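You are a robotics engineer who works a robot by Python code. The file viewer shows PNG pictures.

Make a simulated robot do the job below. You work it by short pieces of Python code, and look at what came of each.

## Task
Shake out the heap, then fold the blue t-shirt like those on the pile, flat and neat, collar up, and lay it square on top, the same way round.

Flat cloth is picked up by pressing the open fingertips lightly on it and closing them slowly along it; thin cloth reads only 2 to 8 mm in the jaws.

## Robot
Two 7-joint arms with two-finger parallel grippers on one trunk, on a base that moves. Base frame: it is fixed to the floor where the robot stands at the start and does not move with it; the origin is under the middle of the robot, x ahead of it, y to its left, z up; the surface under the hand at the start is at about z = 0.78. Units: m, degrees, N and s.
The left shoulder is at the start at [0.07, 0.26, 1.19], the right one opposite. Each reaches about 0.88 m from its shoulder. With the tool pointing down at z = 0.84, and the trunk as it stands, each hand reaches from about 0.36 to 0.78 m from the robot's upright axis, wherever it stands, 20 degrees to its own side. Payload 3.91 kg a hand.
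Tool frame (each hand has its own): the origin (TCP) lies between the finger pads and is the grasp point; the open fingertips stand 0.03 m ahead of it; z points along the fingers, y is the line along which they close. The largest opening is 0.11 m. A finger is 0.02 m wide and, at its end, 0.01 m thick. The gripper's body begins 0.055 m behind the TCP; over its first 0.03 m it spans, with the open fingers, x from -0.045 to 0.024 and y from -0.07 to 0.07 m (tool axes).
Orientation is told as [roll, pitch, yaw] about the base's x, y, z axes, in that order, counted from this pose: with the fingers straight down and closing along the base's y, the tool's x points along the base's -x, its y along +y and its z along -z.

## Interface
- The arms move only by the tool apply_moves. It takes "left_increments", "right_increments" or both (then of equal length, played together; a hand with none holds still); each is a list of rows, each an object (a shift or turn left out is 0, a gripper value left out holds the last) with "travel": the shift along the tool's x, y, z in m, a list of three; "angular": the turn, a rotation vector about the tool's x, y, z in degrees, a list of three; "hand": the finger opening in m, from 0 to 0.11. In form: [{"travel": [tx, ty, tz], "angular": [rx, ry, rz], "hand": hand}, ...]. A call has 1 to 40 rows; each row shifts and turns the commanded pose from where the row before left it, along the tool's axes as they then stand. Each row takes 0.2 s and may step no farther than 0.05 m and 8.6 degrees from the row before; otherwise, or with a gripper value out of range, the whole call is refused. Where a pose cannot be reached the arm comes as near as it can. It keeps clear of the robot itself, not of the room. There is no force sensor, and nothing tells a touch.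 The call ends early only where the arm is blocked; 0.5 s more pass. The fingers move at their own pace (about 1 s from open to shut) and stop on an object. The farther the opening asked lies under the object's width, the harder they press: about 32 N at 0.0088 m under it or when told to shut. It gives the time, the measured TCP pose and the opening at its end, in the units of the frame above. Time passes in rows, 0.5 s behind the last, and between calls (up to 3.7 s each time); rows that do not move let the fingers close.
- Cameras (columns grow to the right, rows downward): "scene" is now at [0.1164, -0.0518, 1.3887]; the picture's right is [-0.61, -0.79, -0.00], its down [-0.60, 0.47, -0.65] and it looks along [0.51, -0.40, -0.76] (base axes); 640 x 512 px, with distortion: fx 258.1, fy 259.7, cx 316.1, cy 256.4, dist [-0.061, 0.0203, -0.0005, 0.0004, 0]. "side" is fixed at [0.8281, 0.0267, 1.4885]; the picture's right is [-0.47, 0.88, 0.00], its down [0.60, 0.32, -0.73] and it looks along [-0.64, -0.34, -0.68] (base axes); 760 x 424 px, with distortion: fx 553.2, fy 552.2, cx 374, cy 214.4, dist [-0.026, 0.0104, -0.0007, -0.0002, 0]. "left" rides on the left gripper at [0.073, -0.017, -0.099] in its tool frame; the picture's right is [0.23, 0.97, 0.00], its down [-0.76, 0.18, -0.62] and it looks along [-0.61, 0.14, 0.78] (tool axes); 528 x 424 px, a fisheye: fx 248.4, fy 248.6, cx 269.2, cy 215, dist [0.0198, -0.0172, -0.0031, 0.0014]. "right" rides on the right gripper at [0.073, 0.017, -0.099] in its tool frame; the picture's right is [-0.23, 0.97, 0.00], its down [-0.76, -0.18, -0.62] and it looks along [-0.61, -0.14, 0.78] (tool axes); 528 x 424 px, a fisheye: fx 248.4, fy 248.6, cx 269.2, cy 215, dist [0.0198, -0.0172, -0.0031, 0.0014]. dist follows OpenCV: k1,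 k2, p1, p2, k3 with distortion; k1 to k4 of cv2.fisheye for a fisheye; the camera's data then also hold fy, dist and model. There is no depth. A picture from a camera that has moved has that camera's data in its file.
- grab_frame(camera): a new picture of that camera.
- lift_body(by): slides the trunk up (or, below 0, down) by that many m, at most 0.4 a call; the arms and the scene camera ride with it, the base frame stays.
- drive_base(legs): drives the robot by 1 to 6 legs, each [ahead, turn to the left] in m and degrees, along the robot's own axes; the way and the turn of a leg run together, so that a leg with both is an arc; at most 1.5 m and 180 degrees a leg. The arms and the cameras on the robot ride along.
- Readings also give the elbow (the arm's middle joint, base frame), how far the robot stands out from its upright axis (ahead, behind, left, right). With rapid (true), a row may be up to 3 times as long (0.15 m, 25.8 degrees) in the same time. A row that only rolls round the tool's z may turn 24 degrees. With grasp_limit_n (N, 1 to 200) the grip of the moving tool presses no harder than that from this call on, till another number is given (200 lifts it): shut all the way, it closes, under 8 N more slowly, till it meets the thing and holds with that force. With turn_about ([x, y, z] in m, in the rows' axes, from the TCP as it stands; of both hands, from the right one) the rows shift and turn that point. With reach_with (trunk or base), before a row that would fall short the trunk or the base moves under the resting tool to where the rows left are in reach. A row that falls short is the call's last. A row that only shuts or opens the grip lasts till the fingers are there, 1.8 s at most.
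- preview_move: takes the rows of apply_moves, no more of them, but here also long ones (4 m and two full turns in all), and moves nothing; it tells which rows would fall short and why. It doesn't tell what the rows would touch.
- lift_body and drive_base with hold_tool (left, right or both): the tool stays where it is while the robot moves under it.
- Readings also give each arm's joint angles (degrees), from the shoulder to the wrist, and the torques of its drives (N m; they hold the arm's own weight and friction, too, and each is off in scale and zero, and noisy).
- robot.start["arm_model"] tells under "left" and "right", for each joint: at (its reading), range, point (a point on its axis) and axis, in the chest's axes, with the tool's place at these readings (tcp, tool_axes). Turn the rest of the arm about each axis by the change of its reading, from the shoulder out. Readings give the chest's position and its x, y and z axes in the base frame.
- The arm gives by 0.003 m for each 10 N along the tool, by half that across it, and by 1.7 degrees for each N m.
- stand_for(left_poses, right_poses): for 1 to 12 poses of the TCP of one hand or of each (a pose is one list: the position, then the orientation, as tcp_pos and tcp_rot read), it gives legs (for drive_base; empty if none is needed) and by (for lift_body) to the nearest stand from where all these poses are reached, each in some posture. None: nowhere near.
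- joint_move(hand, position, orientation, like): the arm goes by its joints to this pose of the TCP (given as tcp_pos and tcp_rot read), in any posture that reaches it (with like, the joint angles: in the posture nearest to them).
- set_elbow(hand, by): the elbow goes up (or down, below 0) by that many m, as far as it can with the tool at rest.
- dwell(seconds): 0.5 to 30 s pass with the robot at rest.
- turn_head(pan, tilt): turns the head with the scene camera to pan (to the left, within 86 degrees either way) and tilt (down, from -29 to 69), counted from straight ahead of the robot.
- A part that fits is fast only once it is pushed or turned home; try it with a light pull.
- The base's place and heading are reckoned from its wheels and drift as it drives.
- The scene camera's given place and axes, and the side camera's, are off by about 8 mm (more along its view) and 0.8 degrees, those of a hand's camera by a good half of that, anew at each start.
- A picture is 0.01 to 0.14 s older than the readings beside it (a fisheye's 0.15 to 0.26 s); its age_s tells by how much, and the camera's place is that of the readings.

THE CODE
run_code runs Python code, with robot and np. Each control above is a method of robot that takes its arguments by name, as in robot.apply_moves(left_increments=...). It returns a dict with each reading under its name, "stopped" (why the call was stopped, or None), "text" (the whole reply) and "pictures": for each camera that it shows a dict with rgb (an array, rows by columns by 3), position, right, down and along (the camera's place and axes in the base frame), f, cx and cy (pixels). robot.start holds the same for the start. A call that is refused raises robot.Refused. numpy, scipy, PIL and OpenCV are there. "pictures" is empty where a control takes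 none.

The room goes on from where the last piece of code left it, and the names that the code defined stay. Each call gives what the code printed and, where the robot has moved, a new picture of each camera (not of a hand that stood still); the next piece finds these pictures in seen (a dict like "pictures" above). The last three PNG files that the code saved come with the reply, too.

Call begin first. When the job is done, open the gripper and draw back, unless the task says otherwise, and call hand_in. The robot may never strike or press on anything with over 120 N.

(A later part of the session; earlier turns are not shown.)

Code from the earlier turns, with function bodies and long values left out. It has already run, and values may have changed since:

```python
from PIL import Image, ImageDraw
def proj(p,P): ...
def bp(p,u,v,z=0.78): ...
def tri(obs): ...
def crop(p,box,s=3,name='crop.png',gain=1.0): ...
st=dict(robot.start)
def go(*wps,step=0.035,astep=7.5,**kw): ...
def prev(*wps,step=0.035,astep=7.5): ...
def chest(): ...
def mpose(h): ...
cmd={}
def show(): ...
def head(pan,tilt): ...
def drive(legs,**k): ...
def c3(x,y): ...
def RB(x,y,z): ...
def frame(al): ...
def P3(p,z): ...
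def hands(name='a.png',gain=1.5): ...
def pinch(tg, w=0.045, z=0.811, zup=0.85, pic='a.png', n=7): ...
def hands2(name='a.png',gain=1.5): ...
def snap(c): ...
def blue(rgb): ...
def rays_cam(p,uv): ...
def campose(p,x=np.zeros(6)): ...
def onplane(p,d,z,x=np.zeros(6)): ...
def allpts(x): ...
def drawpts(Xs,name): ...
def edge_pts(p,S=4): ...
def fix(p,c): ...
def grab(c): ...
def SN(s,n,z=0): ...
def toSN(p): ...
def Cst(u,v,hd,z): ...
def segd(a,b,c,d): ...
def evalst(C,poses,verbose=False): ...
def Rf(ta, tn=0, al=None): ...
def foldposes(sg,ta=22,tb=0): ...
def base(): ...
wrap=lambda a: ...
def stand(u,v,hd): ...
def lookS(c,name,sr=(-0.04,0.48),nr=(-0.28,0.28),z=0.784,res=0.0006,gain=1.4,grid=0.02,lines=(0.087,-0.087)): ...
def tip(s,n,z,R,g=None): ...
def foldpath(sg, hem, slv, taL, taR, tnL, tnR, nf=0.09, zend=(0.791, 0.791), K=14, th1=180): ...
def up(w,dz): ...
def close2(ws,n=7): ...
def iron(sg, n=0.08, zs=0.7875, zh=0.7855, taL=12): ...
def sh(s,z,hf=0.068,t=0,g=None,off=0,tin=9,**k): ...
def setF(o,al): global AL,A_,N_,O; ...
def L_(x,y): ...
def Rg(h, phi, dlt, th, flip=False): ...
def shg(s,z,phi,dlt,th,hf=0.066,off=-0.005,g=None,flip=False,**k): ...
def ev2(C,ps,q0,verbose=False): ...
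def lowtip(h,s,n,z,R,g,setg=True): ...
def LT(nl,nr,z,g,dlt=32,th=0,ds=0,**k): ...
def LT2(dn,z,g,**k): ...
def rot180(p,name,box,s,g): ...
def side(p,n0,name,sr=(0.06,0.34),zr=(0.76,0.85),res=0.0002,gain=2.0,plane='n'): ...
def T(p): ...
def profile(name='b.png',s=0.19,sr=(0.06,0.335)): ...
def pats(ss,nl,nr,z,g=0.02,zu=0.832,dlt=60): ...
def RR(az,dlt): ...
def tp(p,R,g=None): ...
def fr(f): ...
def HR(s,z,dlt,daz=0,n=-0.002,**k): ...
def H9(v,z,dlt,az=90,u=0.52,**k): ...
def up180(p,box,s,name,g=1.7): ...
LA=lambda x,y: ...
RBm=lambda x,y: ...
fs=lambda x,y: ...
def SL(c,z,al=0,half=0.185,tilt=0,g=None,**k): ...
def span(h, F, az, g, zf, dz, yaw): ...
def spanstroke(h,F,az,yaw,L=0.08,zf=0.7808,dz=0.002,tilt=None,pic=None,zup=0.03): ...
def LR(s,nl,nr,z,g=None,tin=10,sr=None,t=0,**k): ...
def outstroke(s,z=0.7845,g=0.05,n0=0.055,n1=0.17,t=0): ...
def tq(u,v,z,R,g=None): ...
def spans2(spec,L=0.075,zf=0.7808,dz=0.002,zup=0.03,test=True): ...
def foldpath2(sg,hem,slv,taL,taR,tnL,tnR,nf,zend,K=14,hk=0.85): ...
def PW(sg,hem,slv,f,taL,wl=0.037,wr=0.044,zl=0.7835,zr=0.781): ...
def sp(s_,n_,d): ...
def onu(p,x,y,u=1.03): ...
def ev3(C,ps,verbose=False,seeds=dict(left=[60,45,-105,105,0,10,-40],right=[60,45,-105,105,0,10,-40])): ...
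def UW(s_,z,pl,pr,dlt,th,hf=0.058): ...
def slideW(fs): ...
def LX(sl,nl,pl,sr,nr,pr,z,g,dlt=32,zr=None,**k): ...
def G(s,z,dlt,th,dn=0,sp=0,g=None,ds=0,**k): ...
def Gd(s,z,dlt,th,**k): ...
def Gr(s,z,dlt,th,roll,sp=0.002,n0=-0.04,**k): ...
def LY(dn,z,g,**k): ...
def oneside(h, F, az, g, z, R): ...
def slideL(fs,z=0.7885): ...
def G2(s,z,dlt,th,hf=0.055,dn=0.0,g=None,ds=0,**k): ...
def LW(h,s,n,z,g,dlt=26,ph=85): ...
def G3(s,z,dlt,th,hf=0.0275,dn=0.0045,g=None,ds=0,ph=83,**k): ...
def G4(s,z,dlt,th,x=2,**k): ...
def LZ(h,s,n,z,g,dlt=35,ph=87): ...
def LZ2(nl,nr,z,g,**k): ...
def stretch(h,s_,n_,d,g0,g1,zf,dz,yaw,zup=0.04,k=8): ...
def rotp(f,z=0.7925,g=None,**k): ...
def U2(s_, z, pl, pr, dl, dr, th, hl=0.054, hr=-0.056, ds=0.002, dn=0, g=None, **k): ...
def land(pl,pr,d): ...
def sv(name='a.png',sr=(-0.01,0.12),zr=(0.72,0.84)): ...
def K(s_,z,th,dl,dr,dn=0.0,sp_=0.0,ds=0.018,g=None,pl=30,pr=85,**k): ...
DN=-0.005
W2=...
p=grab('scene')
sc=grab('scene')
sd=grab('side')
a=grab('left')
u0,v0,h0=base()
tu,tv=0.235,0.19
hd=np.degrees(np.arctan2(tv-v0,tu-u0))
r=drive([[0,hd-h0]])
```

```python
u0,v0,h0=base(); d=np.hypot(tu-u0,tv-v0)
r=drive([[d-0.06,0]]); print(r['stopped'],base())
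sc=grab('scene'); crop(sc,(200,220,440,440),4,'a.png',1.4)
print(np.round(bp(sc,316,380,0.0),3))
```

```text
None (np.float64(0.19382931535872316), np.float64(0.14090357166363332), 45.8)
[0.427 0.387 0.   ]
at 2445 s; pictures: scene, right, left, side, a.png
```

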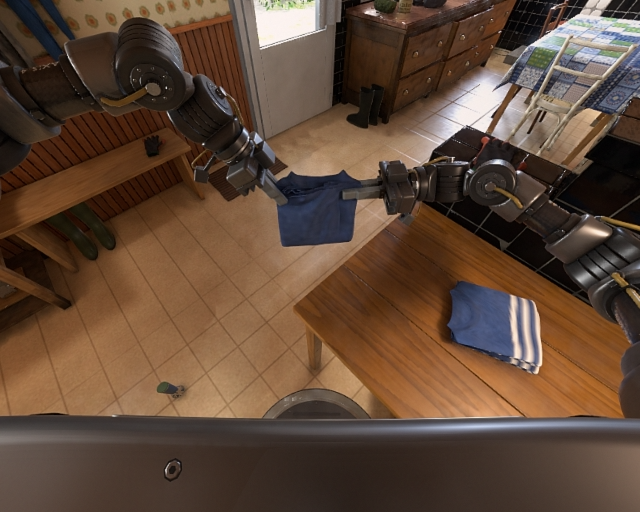

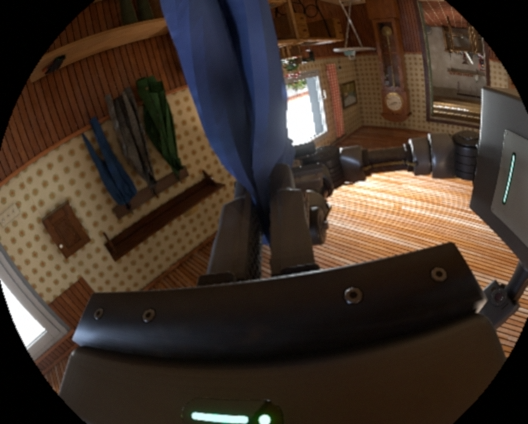

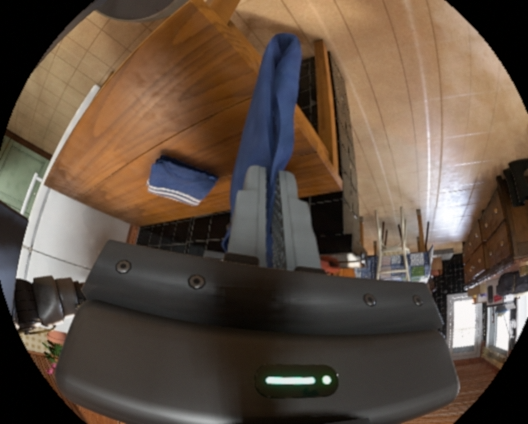

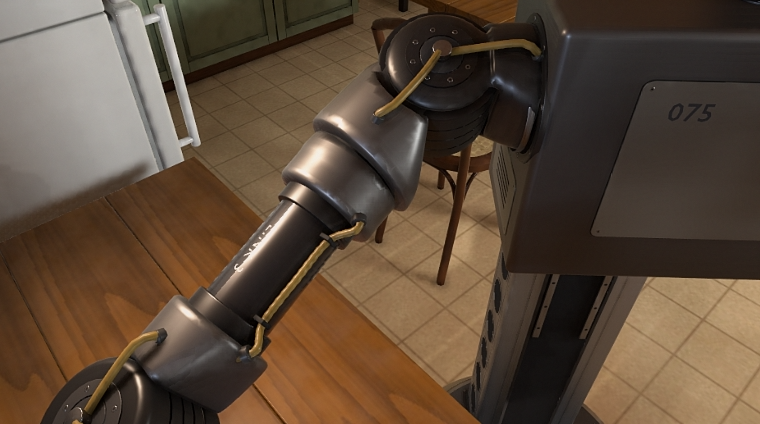

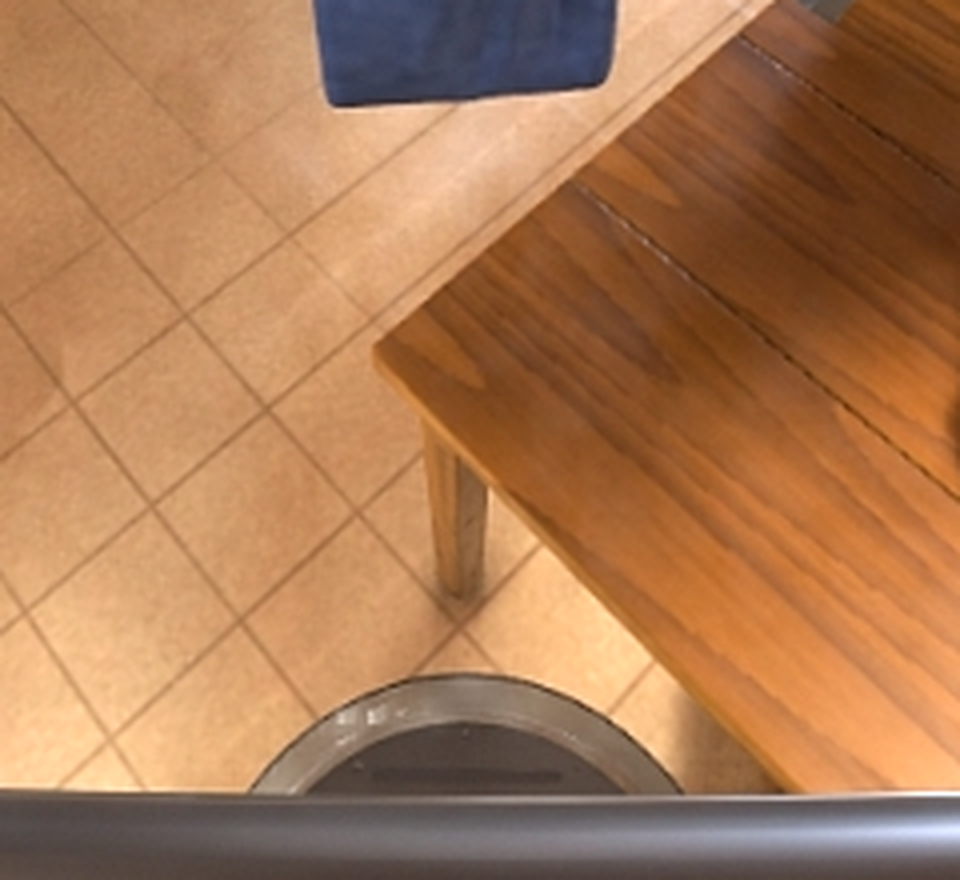

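```python
print(np.round(bp(sc,315,370,0.0),3))
r=drive([[0.055,0]]); print(r['stopped'],base())
r=drive([[0,-45]]); print(r['stopped'],base())
setF([0.707,0.178],-67.7)
c=lookS('scene','a.png',sr=(-0.05,0.27),nr=(-0.14,0.14),res=0.0004,z=0.815)
r=drive([[0,-44-base()[2]]]); print(r['stopped'],base()); show()
c=lookS('scene','b.png',sr=(-0.05,0.27),nr=(-0.14,0.14),res=0.0004,z=0.815)
a=lookS('left','c.png',sr=(-0.05,0.27),nr=(-0.14,0.14),res=0.0004,z=0.815)
```

```text
[0.457 0.425 0.   ]
None (np.float64(0.2273227555436567), np.float64(0.17296350716853232), 45.8)
None (np.float64(0.22975255850261808), np.float64(0.1801708685151433), 1.0)
None (np.float64(0.23107445881125194), np.float64(0.17949073648822952), -45.599999999999994)
left [ 0.665 -0.14   1.068] [   0.8  -30.3 -135.4] err [0. 0. 0.] w 0.0061 q [ 97  30 -88 102 -64  15  77] elb [0.82 0.19 1.28]
right [ 0.551 -0.26   1.063] [ -7.2 -85.3  55.3] err [0. 0. 0.] w 0.0068 q [ 59  40 -62  96 -33  36  57] elb [ 0.12 -0.4   1.09]
t 2456.8 chest [0.23  0.181 1.232]
at 2458 s; pictures: scene, right, left, side, a.png, b.png, c.png
```

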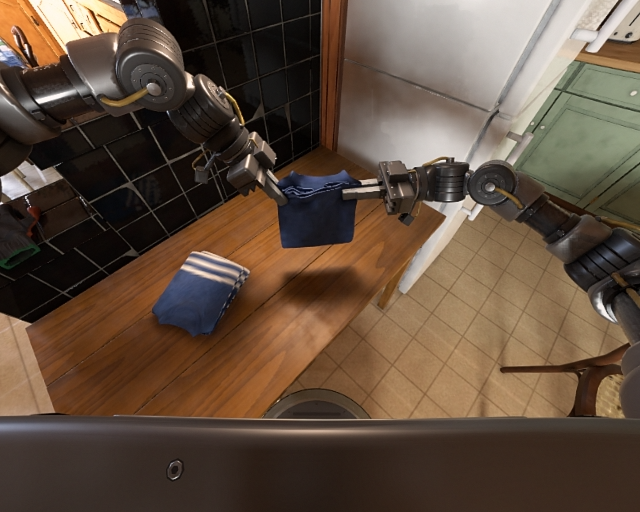

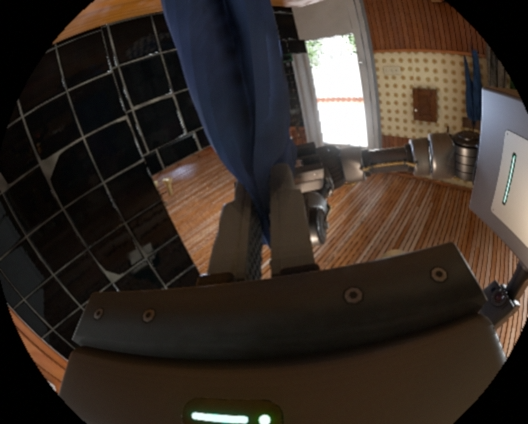

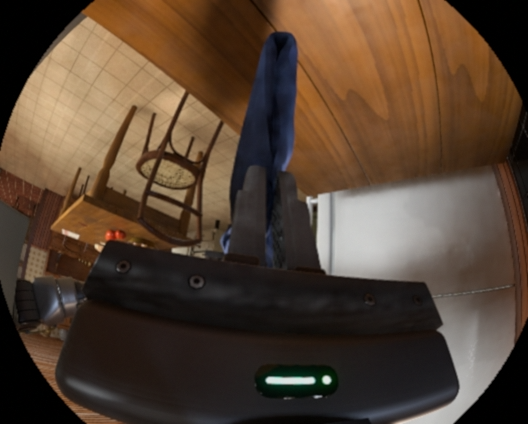

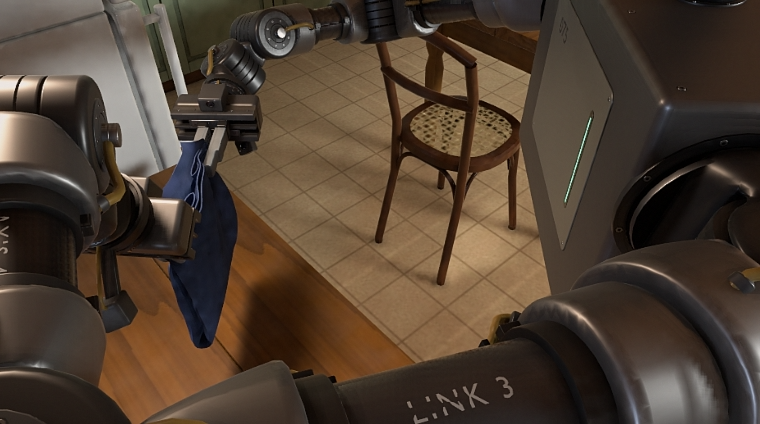

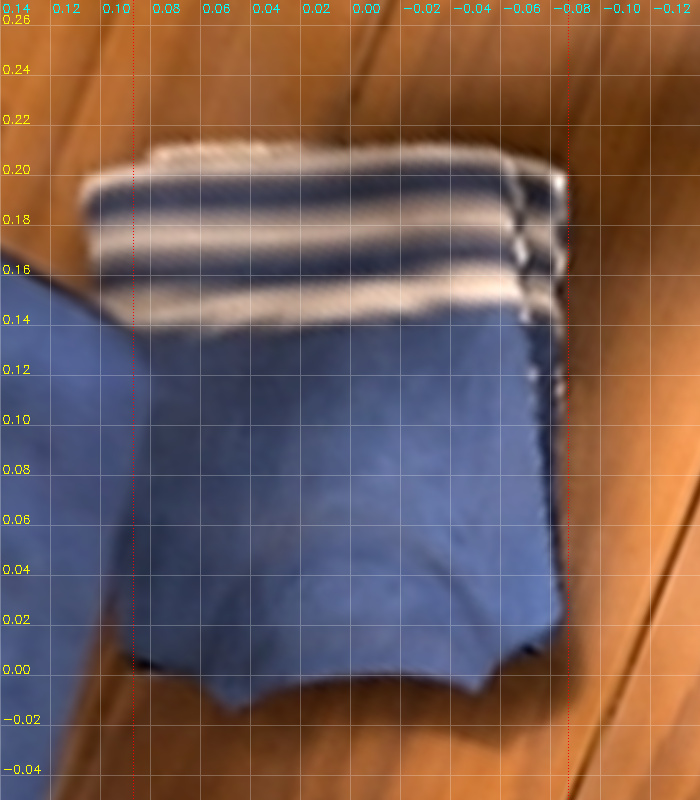

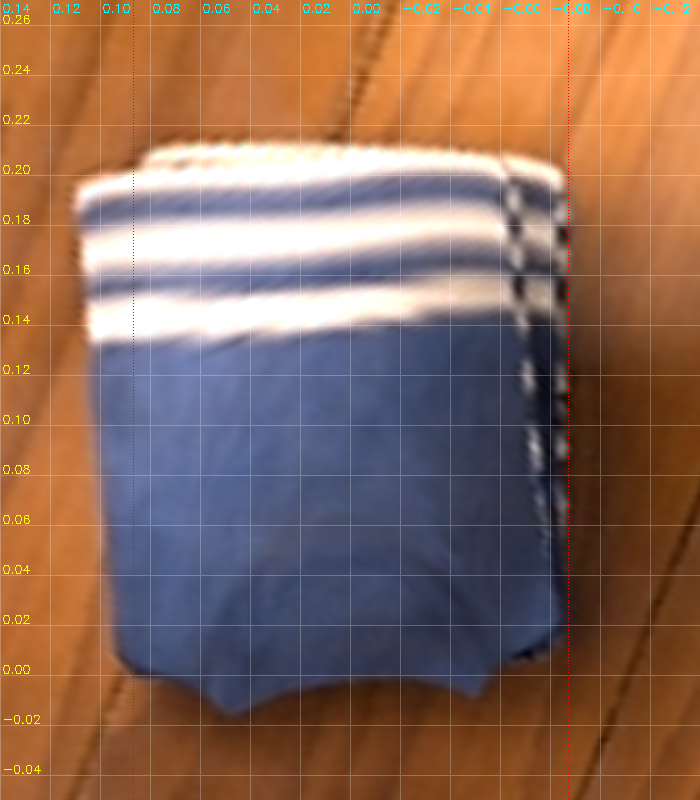

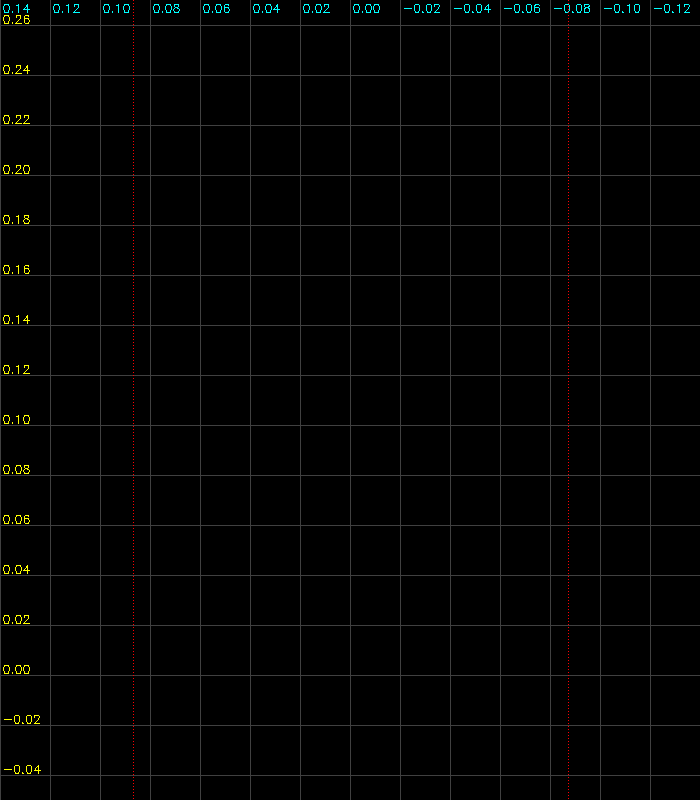

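```python
setF([0.707,0.178],-67.7); OP=SN(-0.0045,0.005); ALP=-63.4
# frame of the packet as it hangs now
pr_,Rr_=mpose('right'); tr=pr_+Rr_[:,2]*0.03; pl_,Rl_=mpose('left'); tl=pl_+Rl_[:,2]*0.03
print(tr,tl,np.degrees(np.arctan2(*(tl-tr)[[1,0]]))-90,np.linalg.norm((tl-tr)[:2]),tr[2]-tl[2])
AN=base()[2]+0.6; An,Nn=frame(AN); ON=np.array([*(tr[:2]),0])+Nn*0.054-An*0.2; ON[2]=0
def KH(z=1.06,**k): return K(0.2,z,89,0,3,sp_=0.004,ds=0.018,**k)
Wm=[]
for f in (0,0.25,0.5,0.75,1.0):
    setF(ON+(OP-ON)*f,AN+(ALP-AN)*f); Wm.append(KH())
print(Wm[0]['left'][0],cmd['left'][0],Wm[0]['right'][0],cmd['right'][0])
def KL(s_,z,th,dl,dr,**k): return K(s_,z,th,dl,dr,sp_=0.004,ds=0.018,**k)
WL=[KL(0.205,1.005,88,0,3),KL(0.156,0.984,78,1,4),KL(0.108,0.951,60,3,8),KL(0.069,0.909,40,7,14),KL(0.049,0.87,20,13,20),KL(0.042,0.838,3,20,24)]
sd_={h:st[h+'_joint angles'] for h in('left','right')}
for cz in (1.232,1.29):
    print(cz,ev3(Cst(*chest()[0][:2],base()[2],cz),[{h:w[h] for h in('left','right')} for w in Wm+WL],verbose=(cz>1.25),seeds=sd_))
r=prev(*Wm,*WL)
```

```text
[ 0.571 -0.238  1.061] [ 0.654 -0.151  1.042] -43.7150068456081 0.1202221463997326 0.01936056973763378
[ 0.669 -0.14   1.068] [ 0.665 -0.14   1.068] [ 0.551 -0.26   1.063] [ 0.551 -0.26   1.063]
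1.232 [0.86, 0.76, 0.96, 0.41]
left [ 0.669 -0.14   1.068] [  97.   30. -100.  102.  -53.   12.   76.] 0.68 0.0 elb [0.82 0.19 1.33] wr [ 0.73 -0.07  1.23]
right [ 0.551 -0.26   1.063] [ 55.  38. -64.  90. -33.  38.  49.] 0.44 0.0 elb [ 0.13 -0.39  1.12] wr [ 0.42 -0.4   1.08]
left [ 0.722 -0.096  1.068] [  98.   38. -102.  100.  -55.   19.   64.] 0.69 0.0 elb [0.83 0.23 1.33] wr [ 0.79 -0.03  1.23]
right [ 0.595 -0.206  1.063] [ 51.  32. -61.  95. -31.  23.  52.] 0.42 0.0 elb [ 0.16 -0.37  1.09] wr [ 0.46 -0.34  1.08]
left [ 0.774 -0.05   1.068] [ 101.   43. -106.   96.  -57.   27.   50.] 0.72 0.0 elb [0.84 0.27 1.34] wr [0.85 0.01 1.23]
right [ 0.639 -0.15   1.063] [ 49.  24. -62.  97. -28.  10.  52.] 0.45 0.0 elb [ 0.2  -0.34  1.07] wr [ 0.49 -0.27  1.08]
left [ 0.825 -0.004  1.068] [ 104.   47. -112.   89.  -60.   35.   35.] 0.76 0.0 elb [0.84 0.3  1.35] wr [0.9  0.05 1.23]
right [ 0.682 -0.092  1.063] [ 49.  16. -67.  97. -20.  -2.  52.] 0.54 0.0 elb [ 0.24 -0.31  1.06] wr [ 0.53 -0.2   1.08]
left [0.875 0.043 1.068] [ 108.   47. -121.   79.  -64.   44.   18.] 0.83 0.0 elb [0.84 0.3  1.36] wr [0.96 0.09 1.23]
right [ 0.725 -0.034  1.063] [ 50.   7. -74.  94. -11. -11.  51.] 0.65 0.0 elb [ 0.29 -0.28  1.06] wr [ 0.56 -0.13  1.08]
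left [0.877 0.039 1.013] [  99.   47. -117.   76.  -62.   39.   15.] 0.79 0.0 elb [0.84 0.3  1.32] wr [0.96 0.09 1.18]
right [ 0.727 -0.038  1.008] [ 46.   6. -74.  87.  -9.  -5.  44.] 0.66 0.0 elb [ 0.28 -0.26  1.03] wr [ 0.56 -0.13  1.02]
left [0.854 0.083 0.992] [  90.   62. -103.   92.  -59.   26.   13.] 0.7 0.0 elb [0.84 0.39 1.28] wr [0.93 0.15 1.15]
right [0.706 0.006 0.987] [ 40.   5. -76.  90.  -7.  -9.  29.] 0.67 0.0 elb [ 0.27 -0.23  1.01] wr [ 0.54 -0.09  1.01]
left [0.832 0.127 0.959] [ 59.  75. -75. 105. -48.  16.   1.] 0.57 0.0 elb [0.8  0.48 1.23] wr [0.88 0.24 1.11]
right [0.685 0.048 0.955] [ 35.   3. -77.  91.  -7. -12.   7.] 0.69 0.0 elb [ 0.26 -0.21  0.98] wr [ 0.52 -0.05  0.98]
left [0.814 0.163 0.917] [ 15.  80. -47. 107. -25.  15. -16.] 0.48 0.0 elb [0.76 0.54 1.21] wr [0.85 0.3  1.04]
right [0.668 0.083 0.916] [ 31.   2. -78.  90.  -9. -17. -17.] 0.71 0.0 elb [ 0.25 -0.18  0.97] wr [ 0.51 -0.01  0.96]
left [0.805 0.182 0.879] [  7.  79. -56. 103.   0.  22. -30.] 0.42 0.0 elb [0.75 0.55 1.19] wr [0.83 0.34 0.97]
right [0.659 0.102 0.88 ] [ 28.  -1. -79.  88.  -7. -24. -39.] 0.74 0.0 elb [ 0.24 -0.16  0.96] wr [0.5  0.02 0.95]
left [0.8   0.189 0.849] [  3.  74. -60.  96.  14.  28. -39.] 0.42 0.0 elb [0.73 0.55 1.16] wr [0.81 0.36 0.92]
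right [0.655 0.112 0.85 ] [ 23.  -3. -82.  86.   1. -29. -62.] 0.76 0.0 elb [ 0.24 -0.13  0.95] wr [0.5  0.04 0.93]
1.29 [0.83, 0.76, 0.96, 0.45]
every row is in reach
at 2459 s; pictures: scene, side
```

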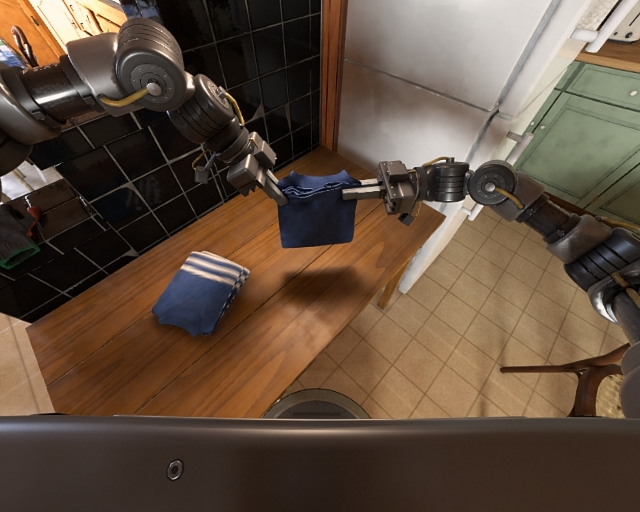

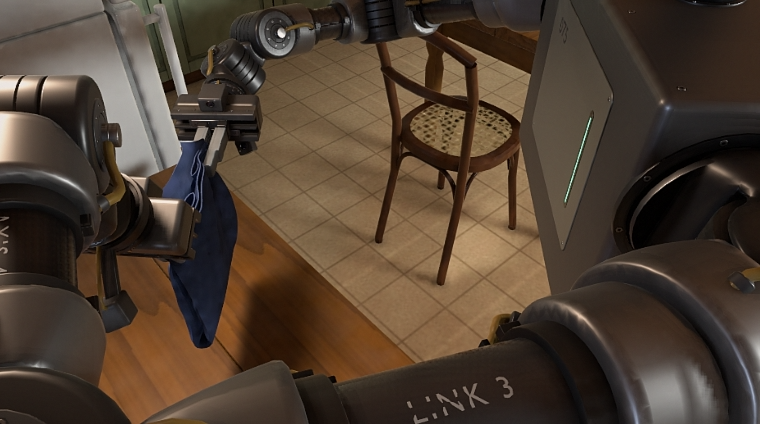

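```python
head(42,38)
sc=grab('scene'); b=grab('right')
Image.fromarray(np.clip(255*(sc['rgb']/255.)**0.6,0,255).astype(np.uint8)).resize((1280,1024),Image.LANCZOS).save('a.png')
Image.fromarray(np.clip(255*(b['rgb']/255.)**0.5,0,255).astype(np.uint8)).resize((1320,1060),Image.LANCZOS).save('b.png')
for P in ([1.02,0.17,1.15],[1.02,0.485,0.96],[1.02,0.17,0.96],[1.02,-0.16,1.15],[1.0,0.475,0.78]):
    print(P,np.round(proj(sc,np.array(P))*2),np.round(proj(b,np.array(P))*2.5))
```

```text
[1.02, 0.17, 1.15] [580. 379.] [648. 308.]
[1.02, 0.485, 0.96] [388. 499.] [770. 129.]
[1.02, 0.17, 0.96] [587. 492.] [609. 152.]
[1.02, -0.16, 1.15] [817. 374.] [398. 432.]
[1.0, 0.475, 0.78] [420. 588.] [751.  14.]
at 2461 s; pictures: scene, side, a.png, b.png
```

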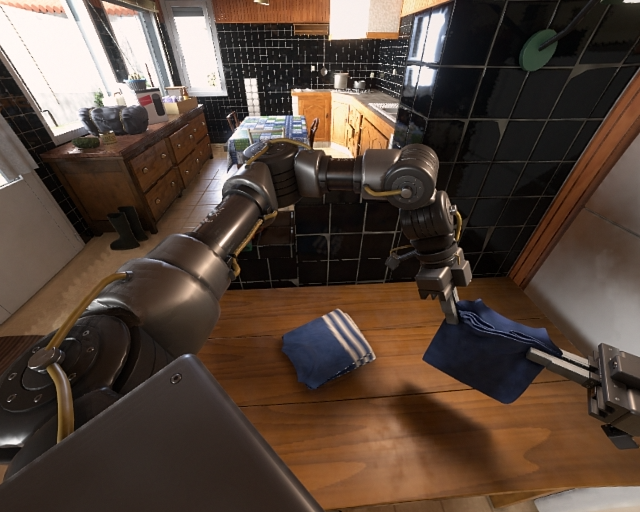

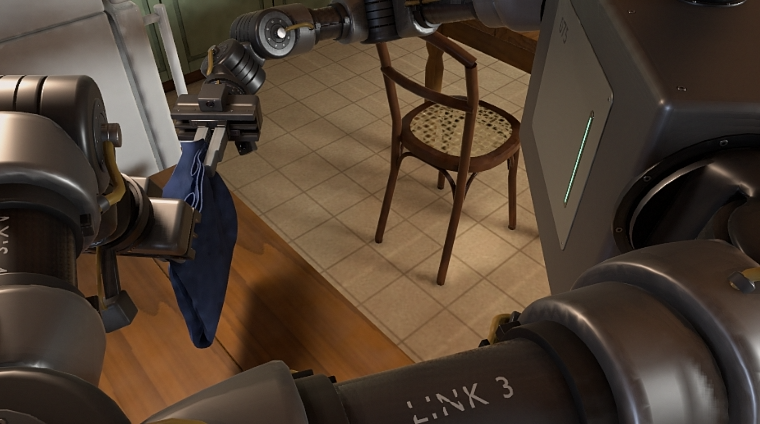

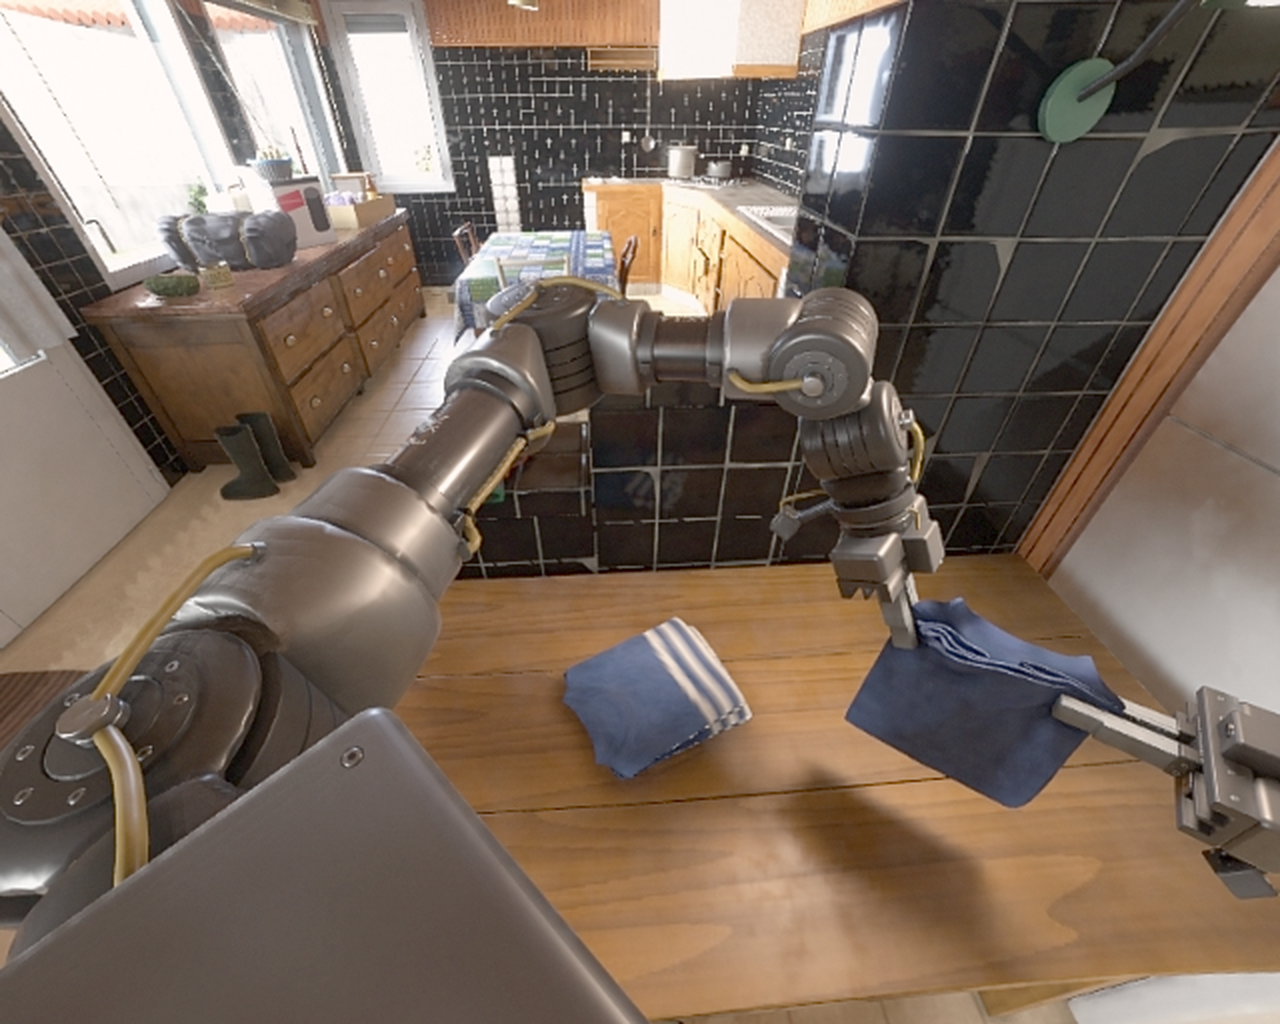

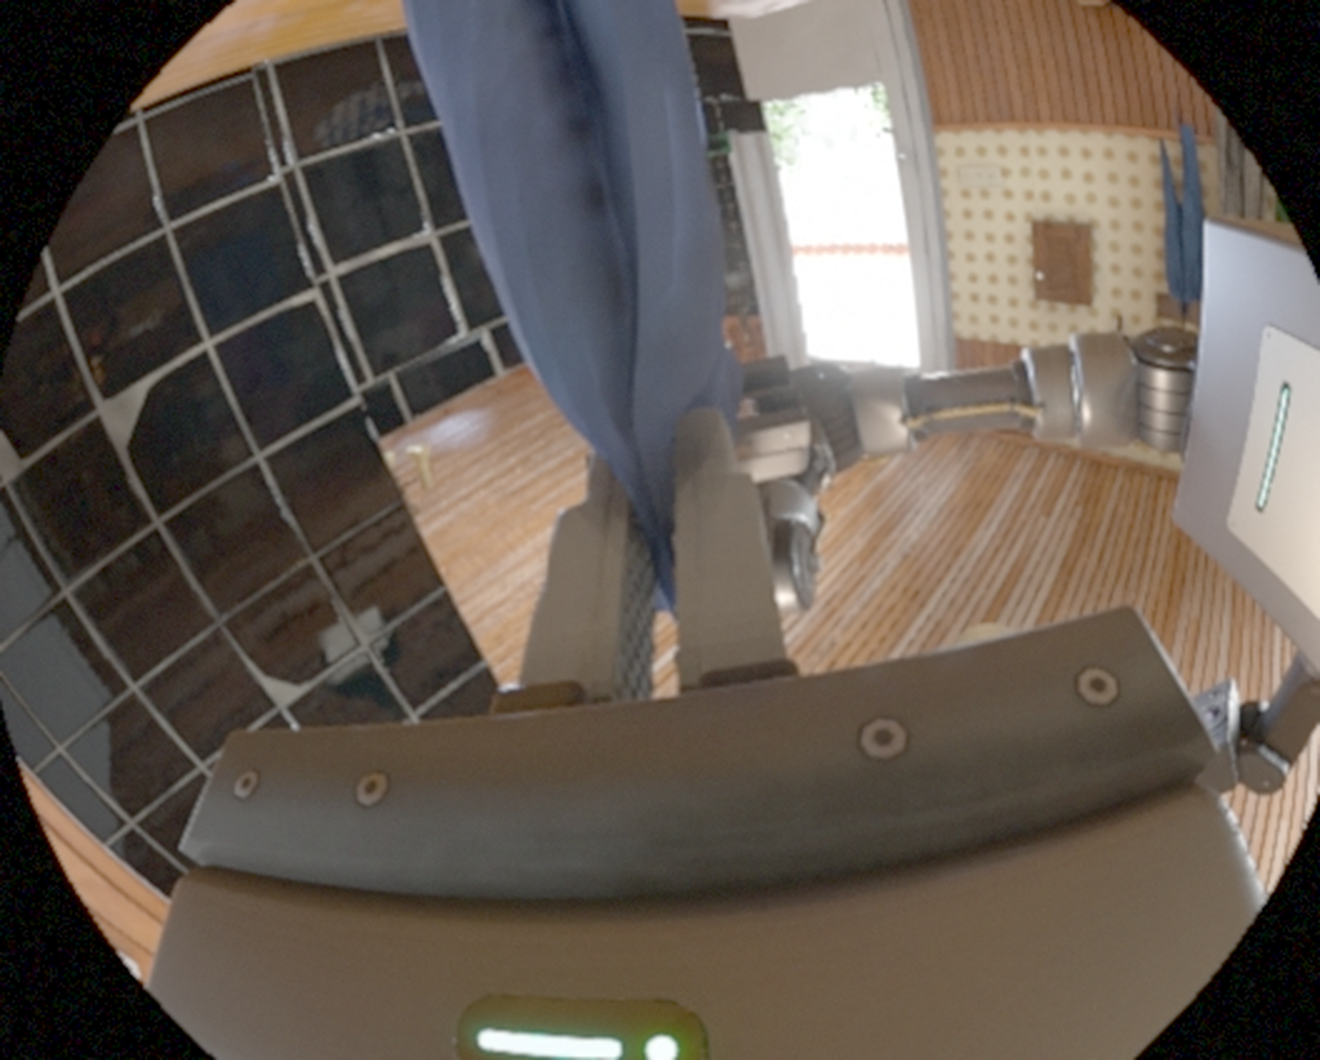

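```python
for ps,pb in [((935,237),(366,650)),((911,325),(312,557)),((726,465),(430,233)),((720,518),(403,131)),((1017,240),(280,710)),((989,455),(100,412))]:
    P,e=tri([(sc,ps[0]/2,ps[1]/2),(b,pb[0]/2.5,pb[1]/2.5)]); print(P.round(3),e)
print(bp(sc,330,285,0.78),bp(sc,480,277,0.78))
```

```text
[ 1.033 -0.282  1.325] [array([ 1.4, -0.8]), array([ 0.2, -1.4])]
[ 1.031 -0.283  1.214] [array([-0.2,  0.1]), array([-0. ,  0.2])]
[ 1.039 -0.054  0.991] [array([ 0.3, -0.4]), array([ 0.3, -0.6])]
[ 1.033 -0.054  0.887] [array([ 0.2, -0.3]), array([ 0.3, -0.5])]
[ 1.032 -0.391  1.321] [array([ 1. , -0.4]), array([ 0.1, -0.9])]
[ 0.955 -0.4    1.028] [array([-10. ,   6.5]), array([-3.2, 18.2])]
[1.02  0.048 0.78 ] [ 1.024 -0.53   0.78 ]
at 2461 s; pictures: none, as the robot has not moved
```

```python
head(36,50)
Wm=[]
for f,pl in ((0.25,29),(0.5,27),(0.75,25),(1.0,23)):
    setF(ON+(OP-ON)*f,AN+(ALP-AN)*f); Wm.append(KH(pl=pl))
r=prev(*Wm); assert 'short' not in r['text']
go(*Wm[:3],step=0.016); show()
go(Wm[3],dict(left=(None,),n=5),step=0.009); show()
sc=grab('scene'); a=grab('left'); b=grab('right')
print('cam',a['position'])
crop(sc,(220,130,460,350),4.5,'a.png',1.5)
crop(a,(130,0,430,290),3.3,'b.png',2.0)
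```

```text
every row is in reach
left [ 0.821 -0.007  1.068] [   1.1  -24.9 -149.4] err [-2.1 -1.5 -1. ] w 0.0063 q [ 109   45 -107   90  -71   34   36] elb [0.84 0.29 1.32]
right [ 0.682 -0.093  1.063] [ -7.  -84.8  40.9] err [-0.2 -0.3  0.1] w 0.0068 q [ 54  16 -65 102 -23  -7  59] elb [ 0.26 -0.33  1.03]
t 2465.2 chest [0.23  0.18  1.231]
left [0.872 0.042 1.066] [   1.1  -23.1 -153.8] err [ 0.4  0.5 -3.6] w 0.0063 q [ 115   46 -119   83  -72   40   20] elb [0.83 0.3  1.34]
right [ 0.726 -0.033  1.061] [ -9.7 -84.7  39.1] err [ 0.6  0.5 -1.5] w 0.0068 q [ 53   6 -67  99 -18 -17  55] elb [ 0.3  -0.28  1.01]
t 2469.0 chest [0.23  0.18  1.232]
cam [0.961 0.108 1.129]
at 2469 s; pictures: scene, right, left, side, a.png, b.png
```

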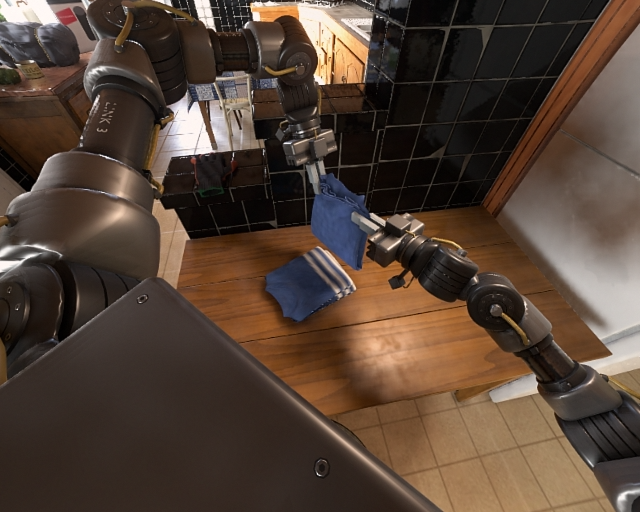

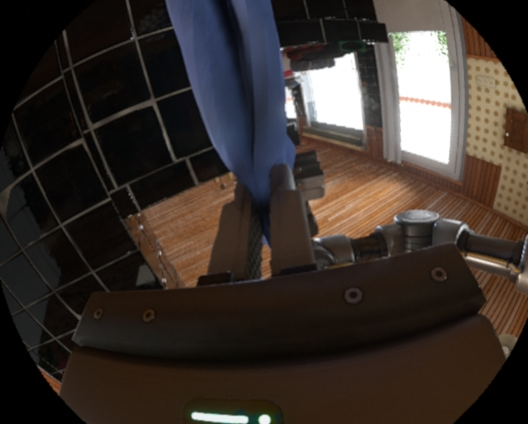

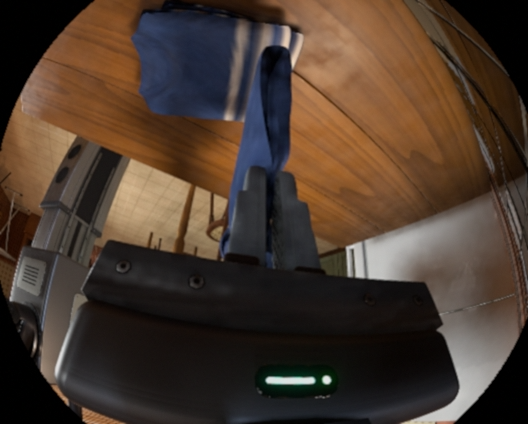

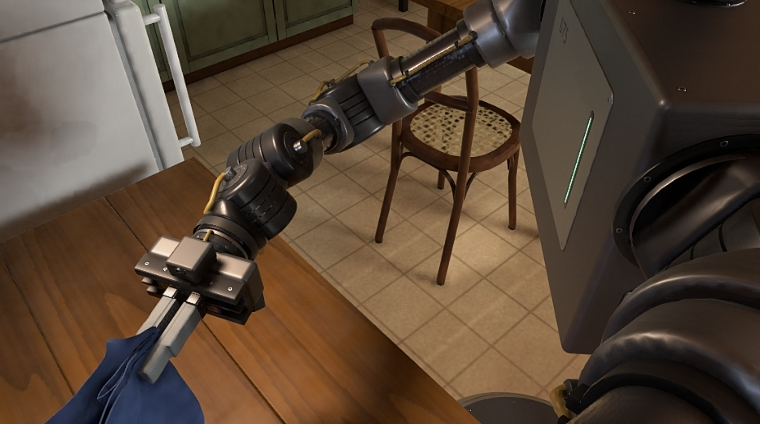

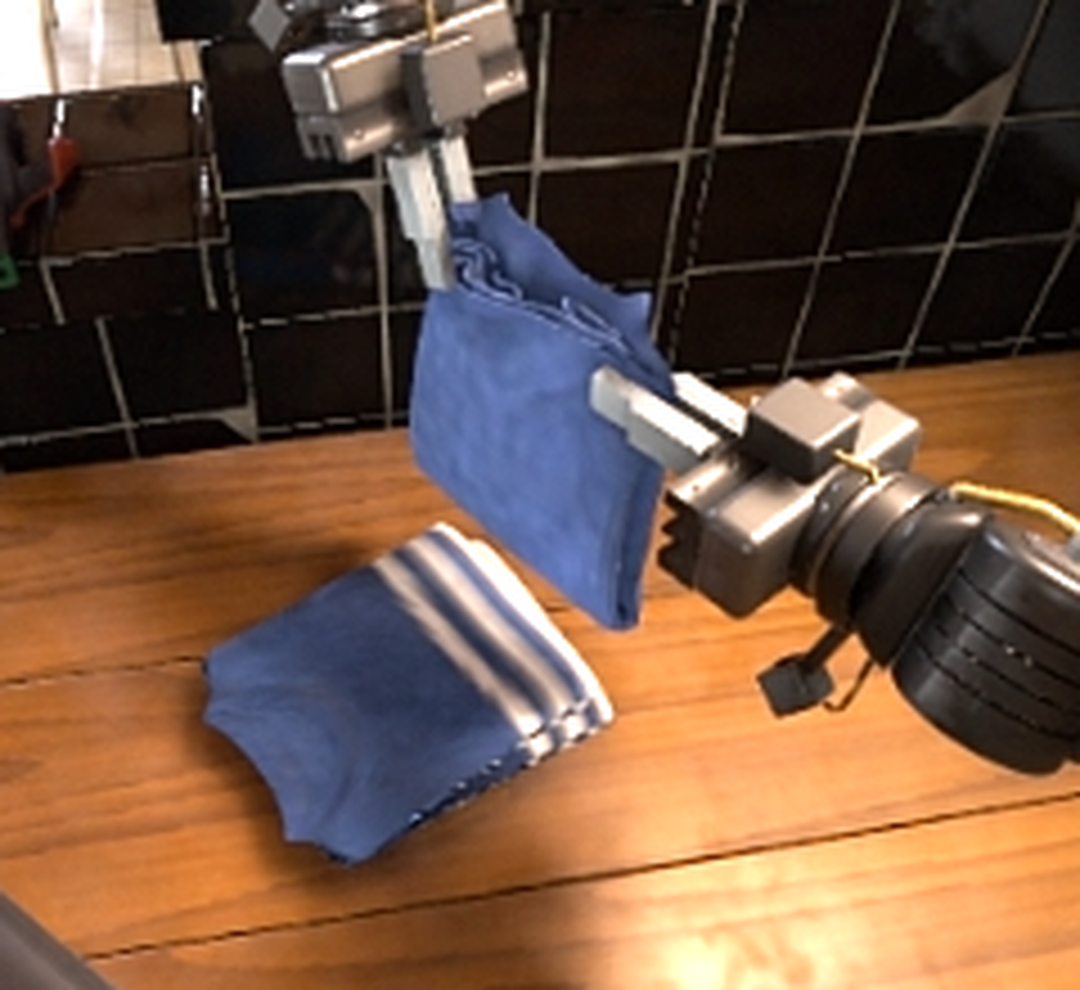

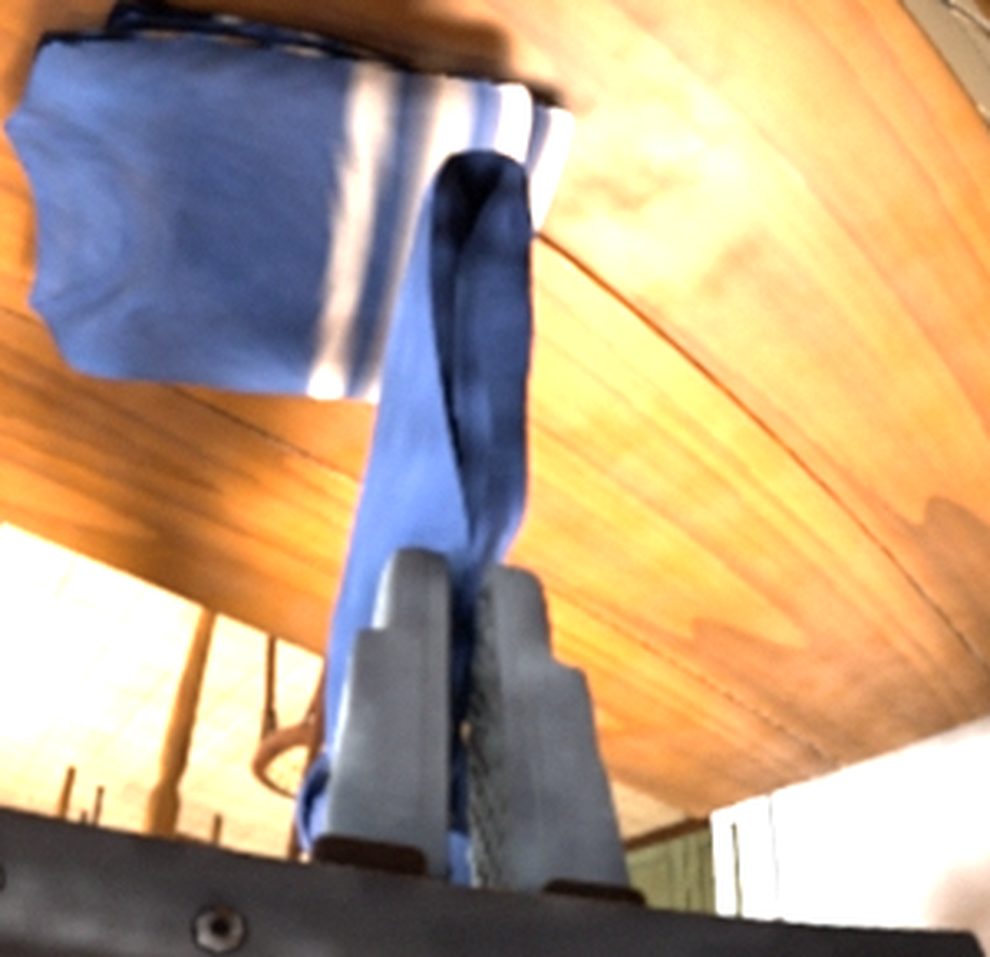

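```python
S_=lambda x,y:(sc,220+x/4.5,130+y/4.5); L_=lambda x,y:(a,130+x/3.3,y/3.3)
for nm,s1,l1 in [('foldfar',(440,523),(528,88)),('farsh',(203,668),(42,47)),('farpeak',(205,716),(7,125)),('nearpeak',(287,840),(30,302)),('nearsh',(350,857),(75,372)),('stripe far',(375,565),(355,68)),('stripe near',(525,738),(310,395)),('pkt far',(418,470),(480,155))]:
    P,e=tri([S_(*s1),L_(*l1)]); print(nm,toSN(P),round(P[2],3),e)
for z in (0.865,0.875,0.885): print(z,toSN(bp(*S_(622,628),z)),toSN(bp(*S_(418,470),z)))
lookS(a,'a.png',sr=(-0.05,0.27),nr=(-0.14,0.14),res=0.0004,z=0.816)
lookS(sc,'b.png',sr=(-0.05,0.27),nr=(-0.14,0.14),res=0.0004,z=0.816)
```

```text
foldfar [0.208 0.089] 0.812 [array([ 0.1, -0. ]), array([-0.3, -0.2])]
farsh [0.013 0.084] 0.804 [array([0.1, 0. ]), array([-0.2, -0.1])]
farpeak [-0.004  0.048] 0.808 [array([0.2, 0. ]), array([-0.3, -0.1])]
nearpeak [-0.006 -0.053] 0.806 [array([0.1, 0. ]), array([-0.2, -0.1])]
nearsh [ 0.018 -0.088] 0.816 [array([ 0.8, -0.1]), array([-1. , -0.5])]
stripe far [0.146 0.083] 0.814 [array([-0.6,  0.1]), array([1.2, 0.8])]
stripe near [ 0.145 -0.085] 0.817 [array([-0.1,  0. ]), array([0.2, 0.1])]
pkt far [0.191 0.086] 0.88 [array([ 1.1, -0.4]), array([-2.7, -1.9])]
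0.865 [ 0.219 -0.08 ] [0.195 0.098]
0.875 [ 0.213 -0.085] [0.19 0.09]
0.885 [ 0.207 -0.09 ] [0.184 0.082]
at 2469 s; pictures: a.png, b.png
```

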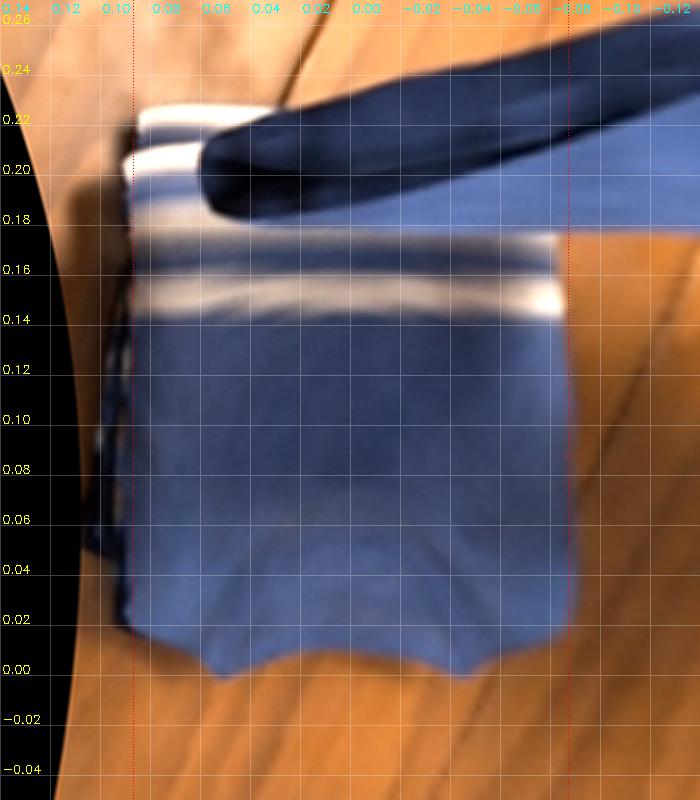

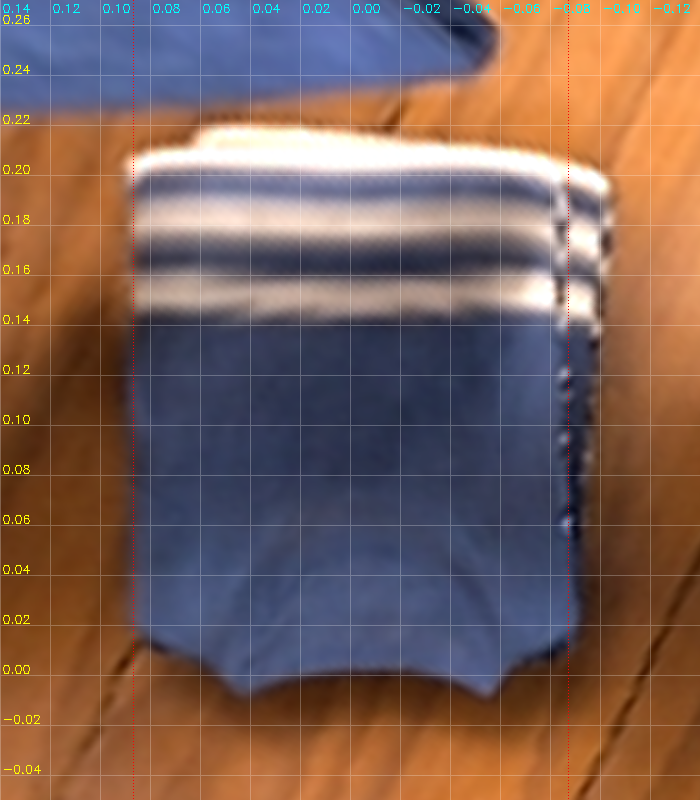

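```python
def KY(s_,z,th,dl,dr,yaw=0.0,dn=0.0,**k):
    # K pose, the pair of hands turned by yaw about the vertical through their middle
    c=OP+frame(ALP)[0]*s_+frame(ALP)[1]*dn; setF(c-frame(ALP+yaw)[0]*s_,ALP+yaw); w=K(s_,z,th,dl,dr,sp_=0.004,ds=0.018,**k); setF(OP,ALP); return w
W=[KY(0.206,1.03,84,0,3,yaw=-6,pl=23),KY(0.206,1.008,83,0,3,yaw=-6,pl=23),dict(left=(None,),n=4)]
r=prev(*W); assert 'short' not in r['text']
go(*W,step=0.006,astep=2); show()
def see(box=(250,170,410,335),k=6.5,name='a.png'):
    global sc,a
    sc=grab('scene'); a=grab('left'); crop(sc,box,k,name,1.5); crop(a,(110,0,410,260),3.6,'b.png',2.0)
see()
```

```text
every row is in reach
left [0.878 0.03  1.018] [   7.6  -22.6 -162.4] err [ 0.4  0.8 -0. ] w 0.0063 q [ 109   47 -118   83  -64   35   14] elb [0.84 0.3  1.3 ]
right [ 0.725 -0.031  1.011] [-51.8 -81.2  75.2] err [0.9 0.  0.3] w 0.0068 q [ 47   6 -72  98  -8 -21  42] elb [ 0.29 -0.26  0.98]
t 2472.3 chest [0.229 0.18  1.23 ]
at 2473 s; pictures: scene, right, left, side, a.png, b.png
```

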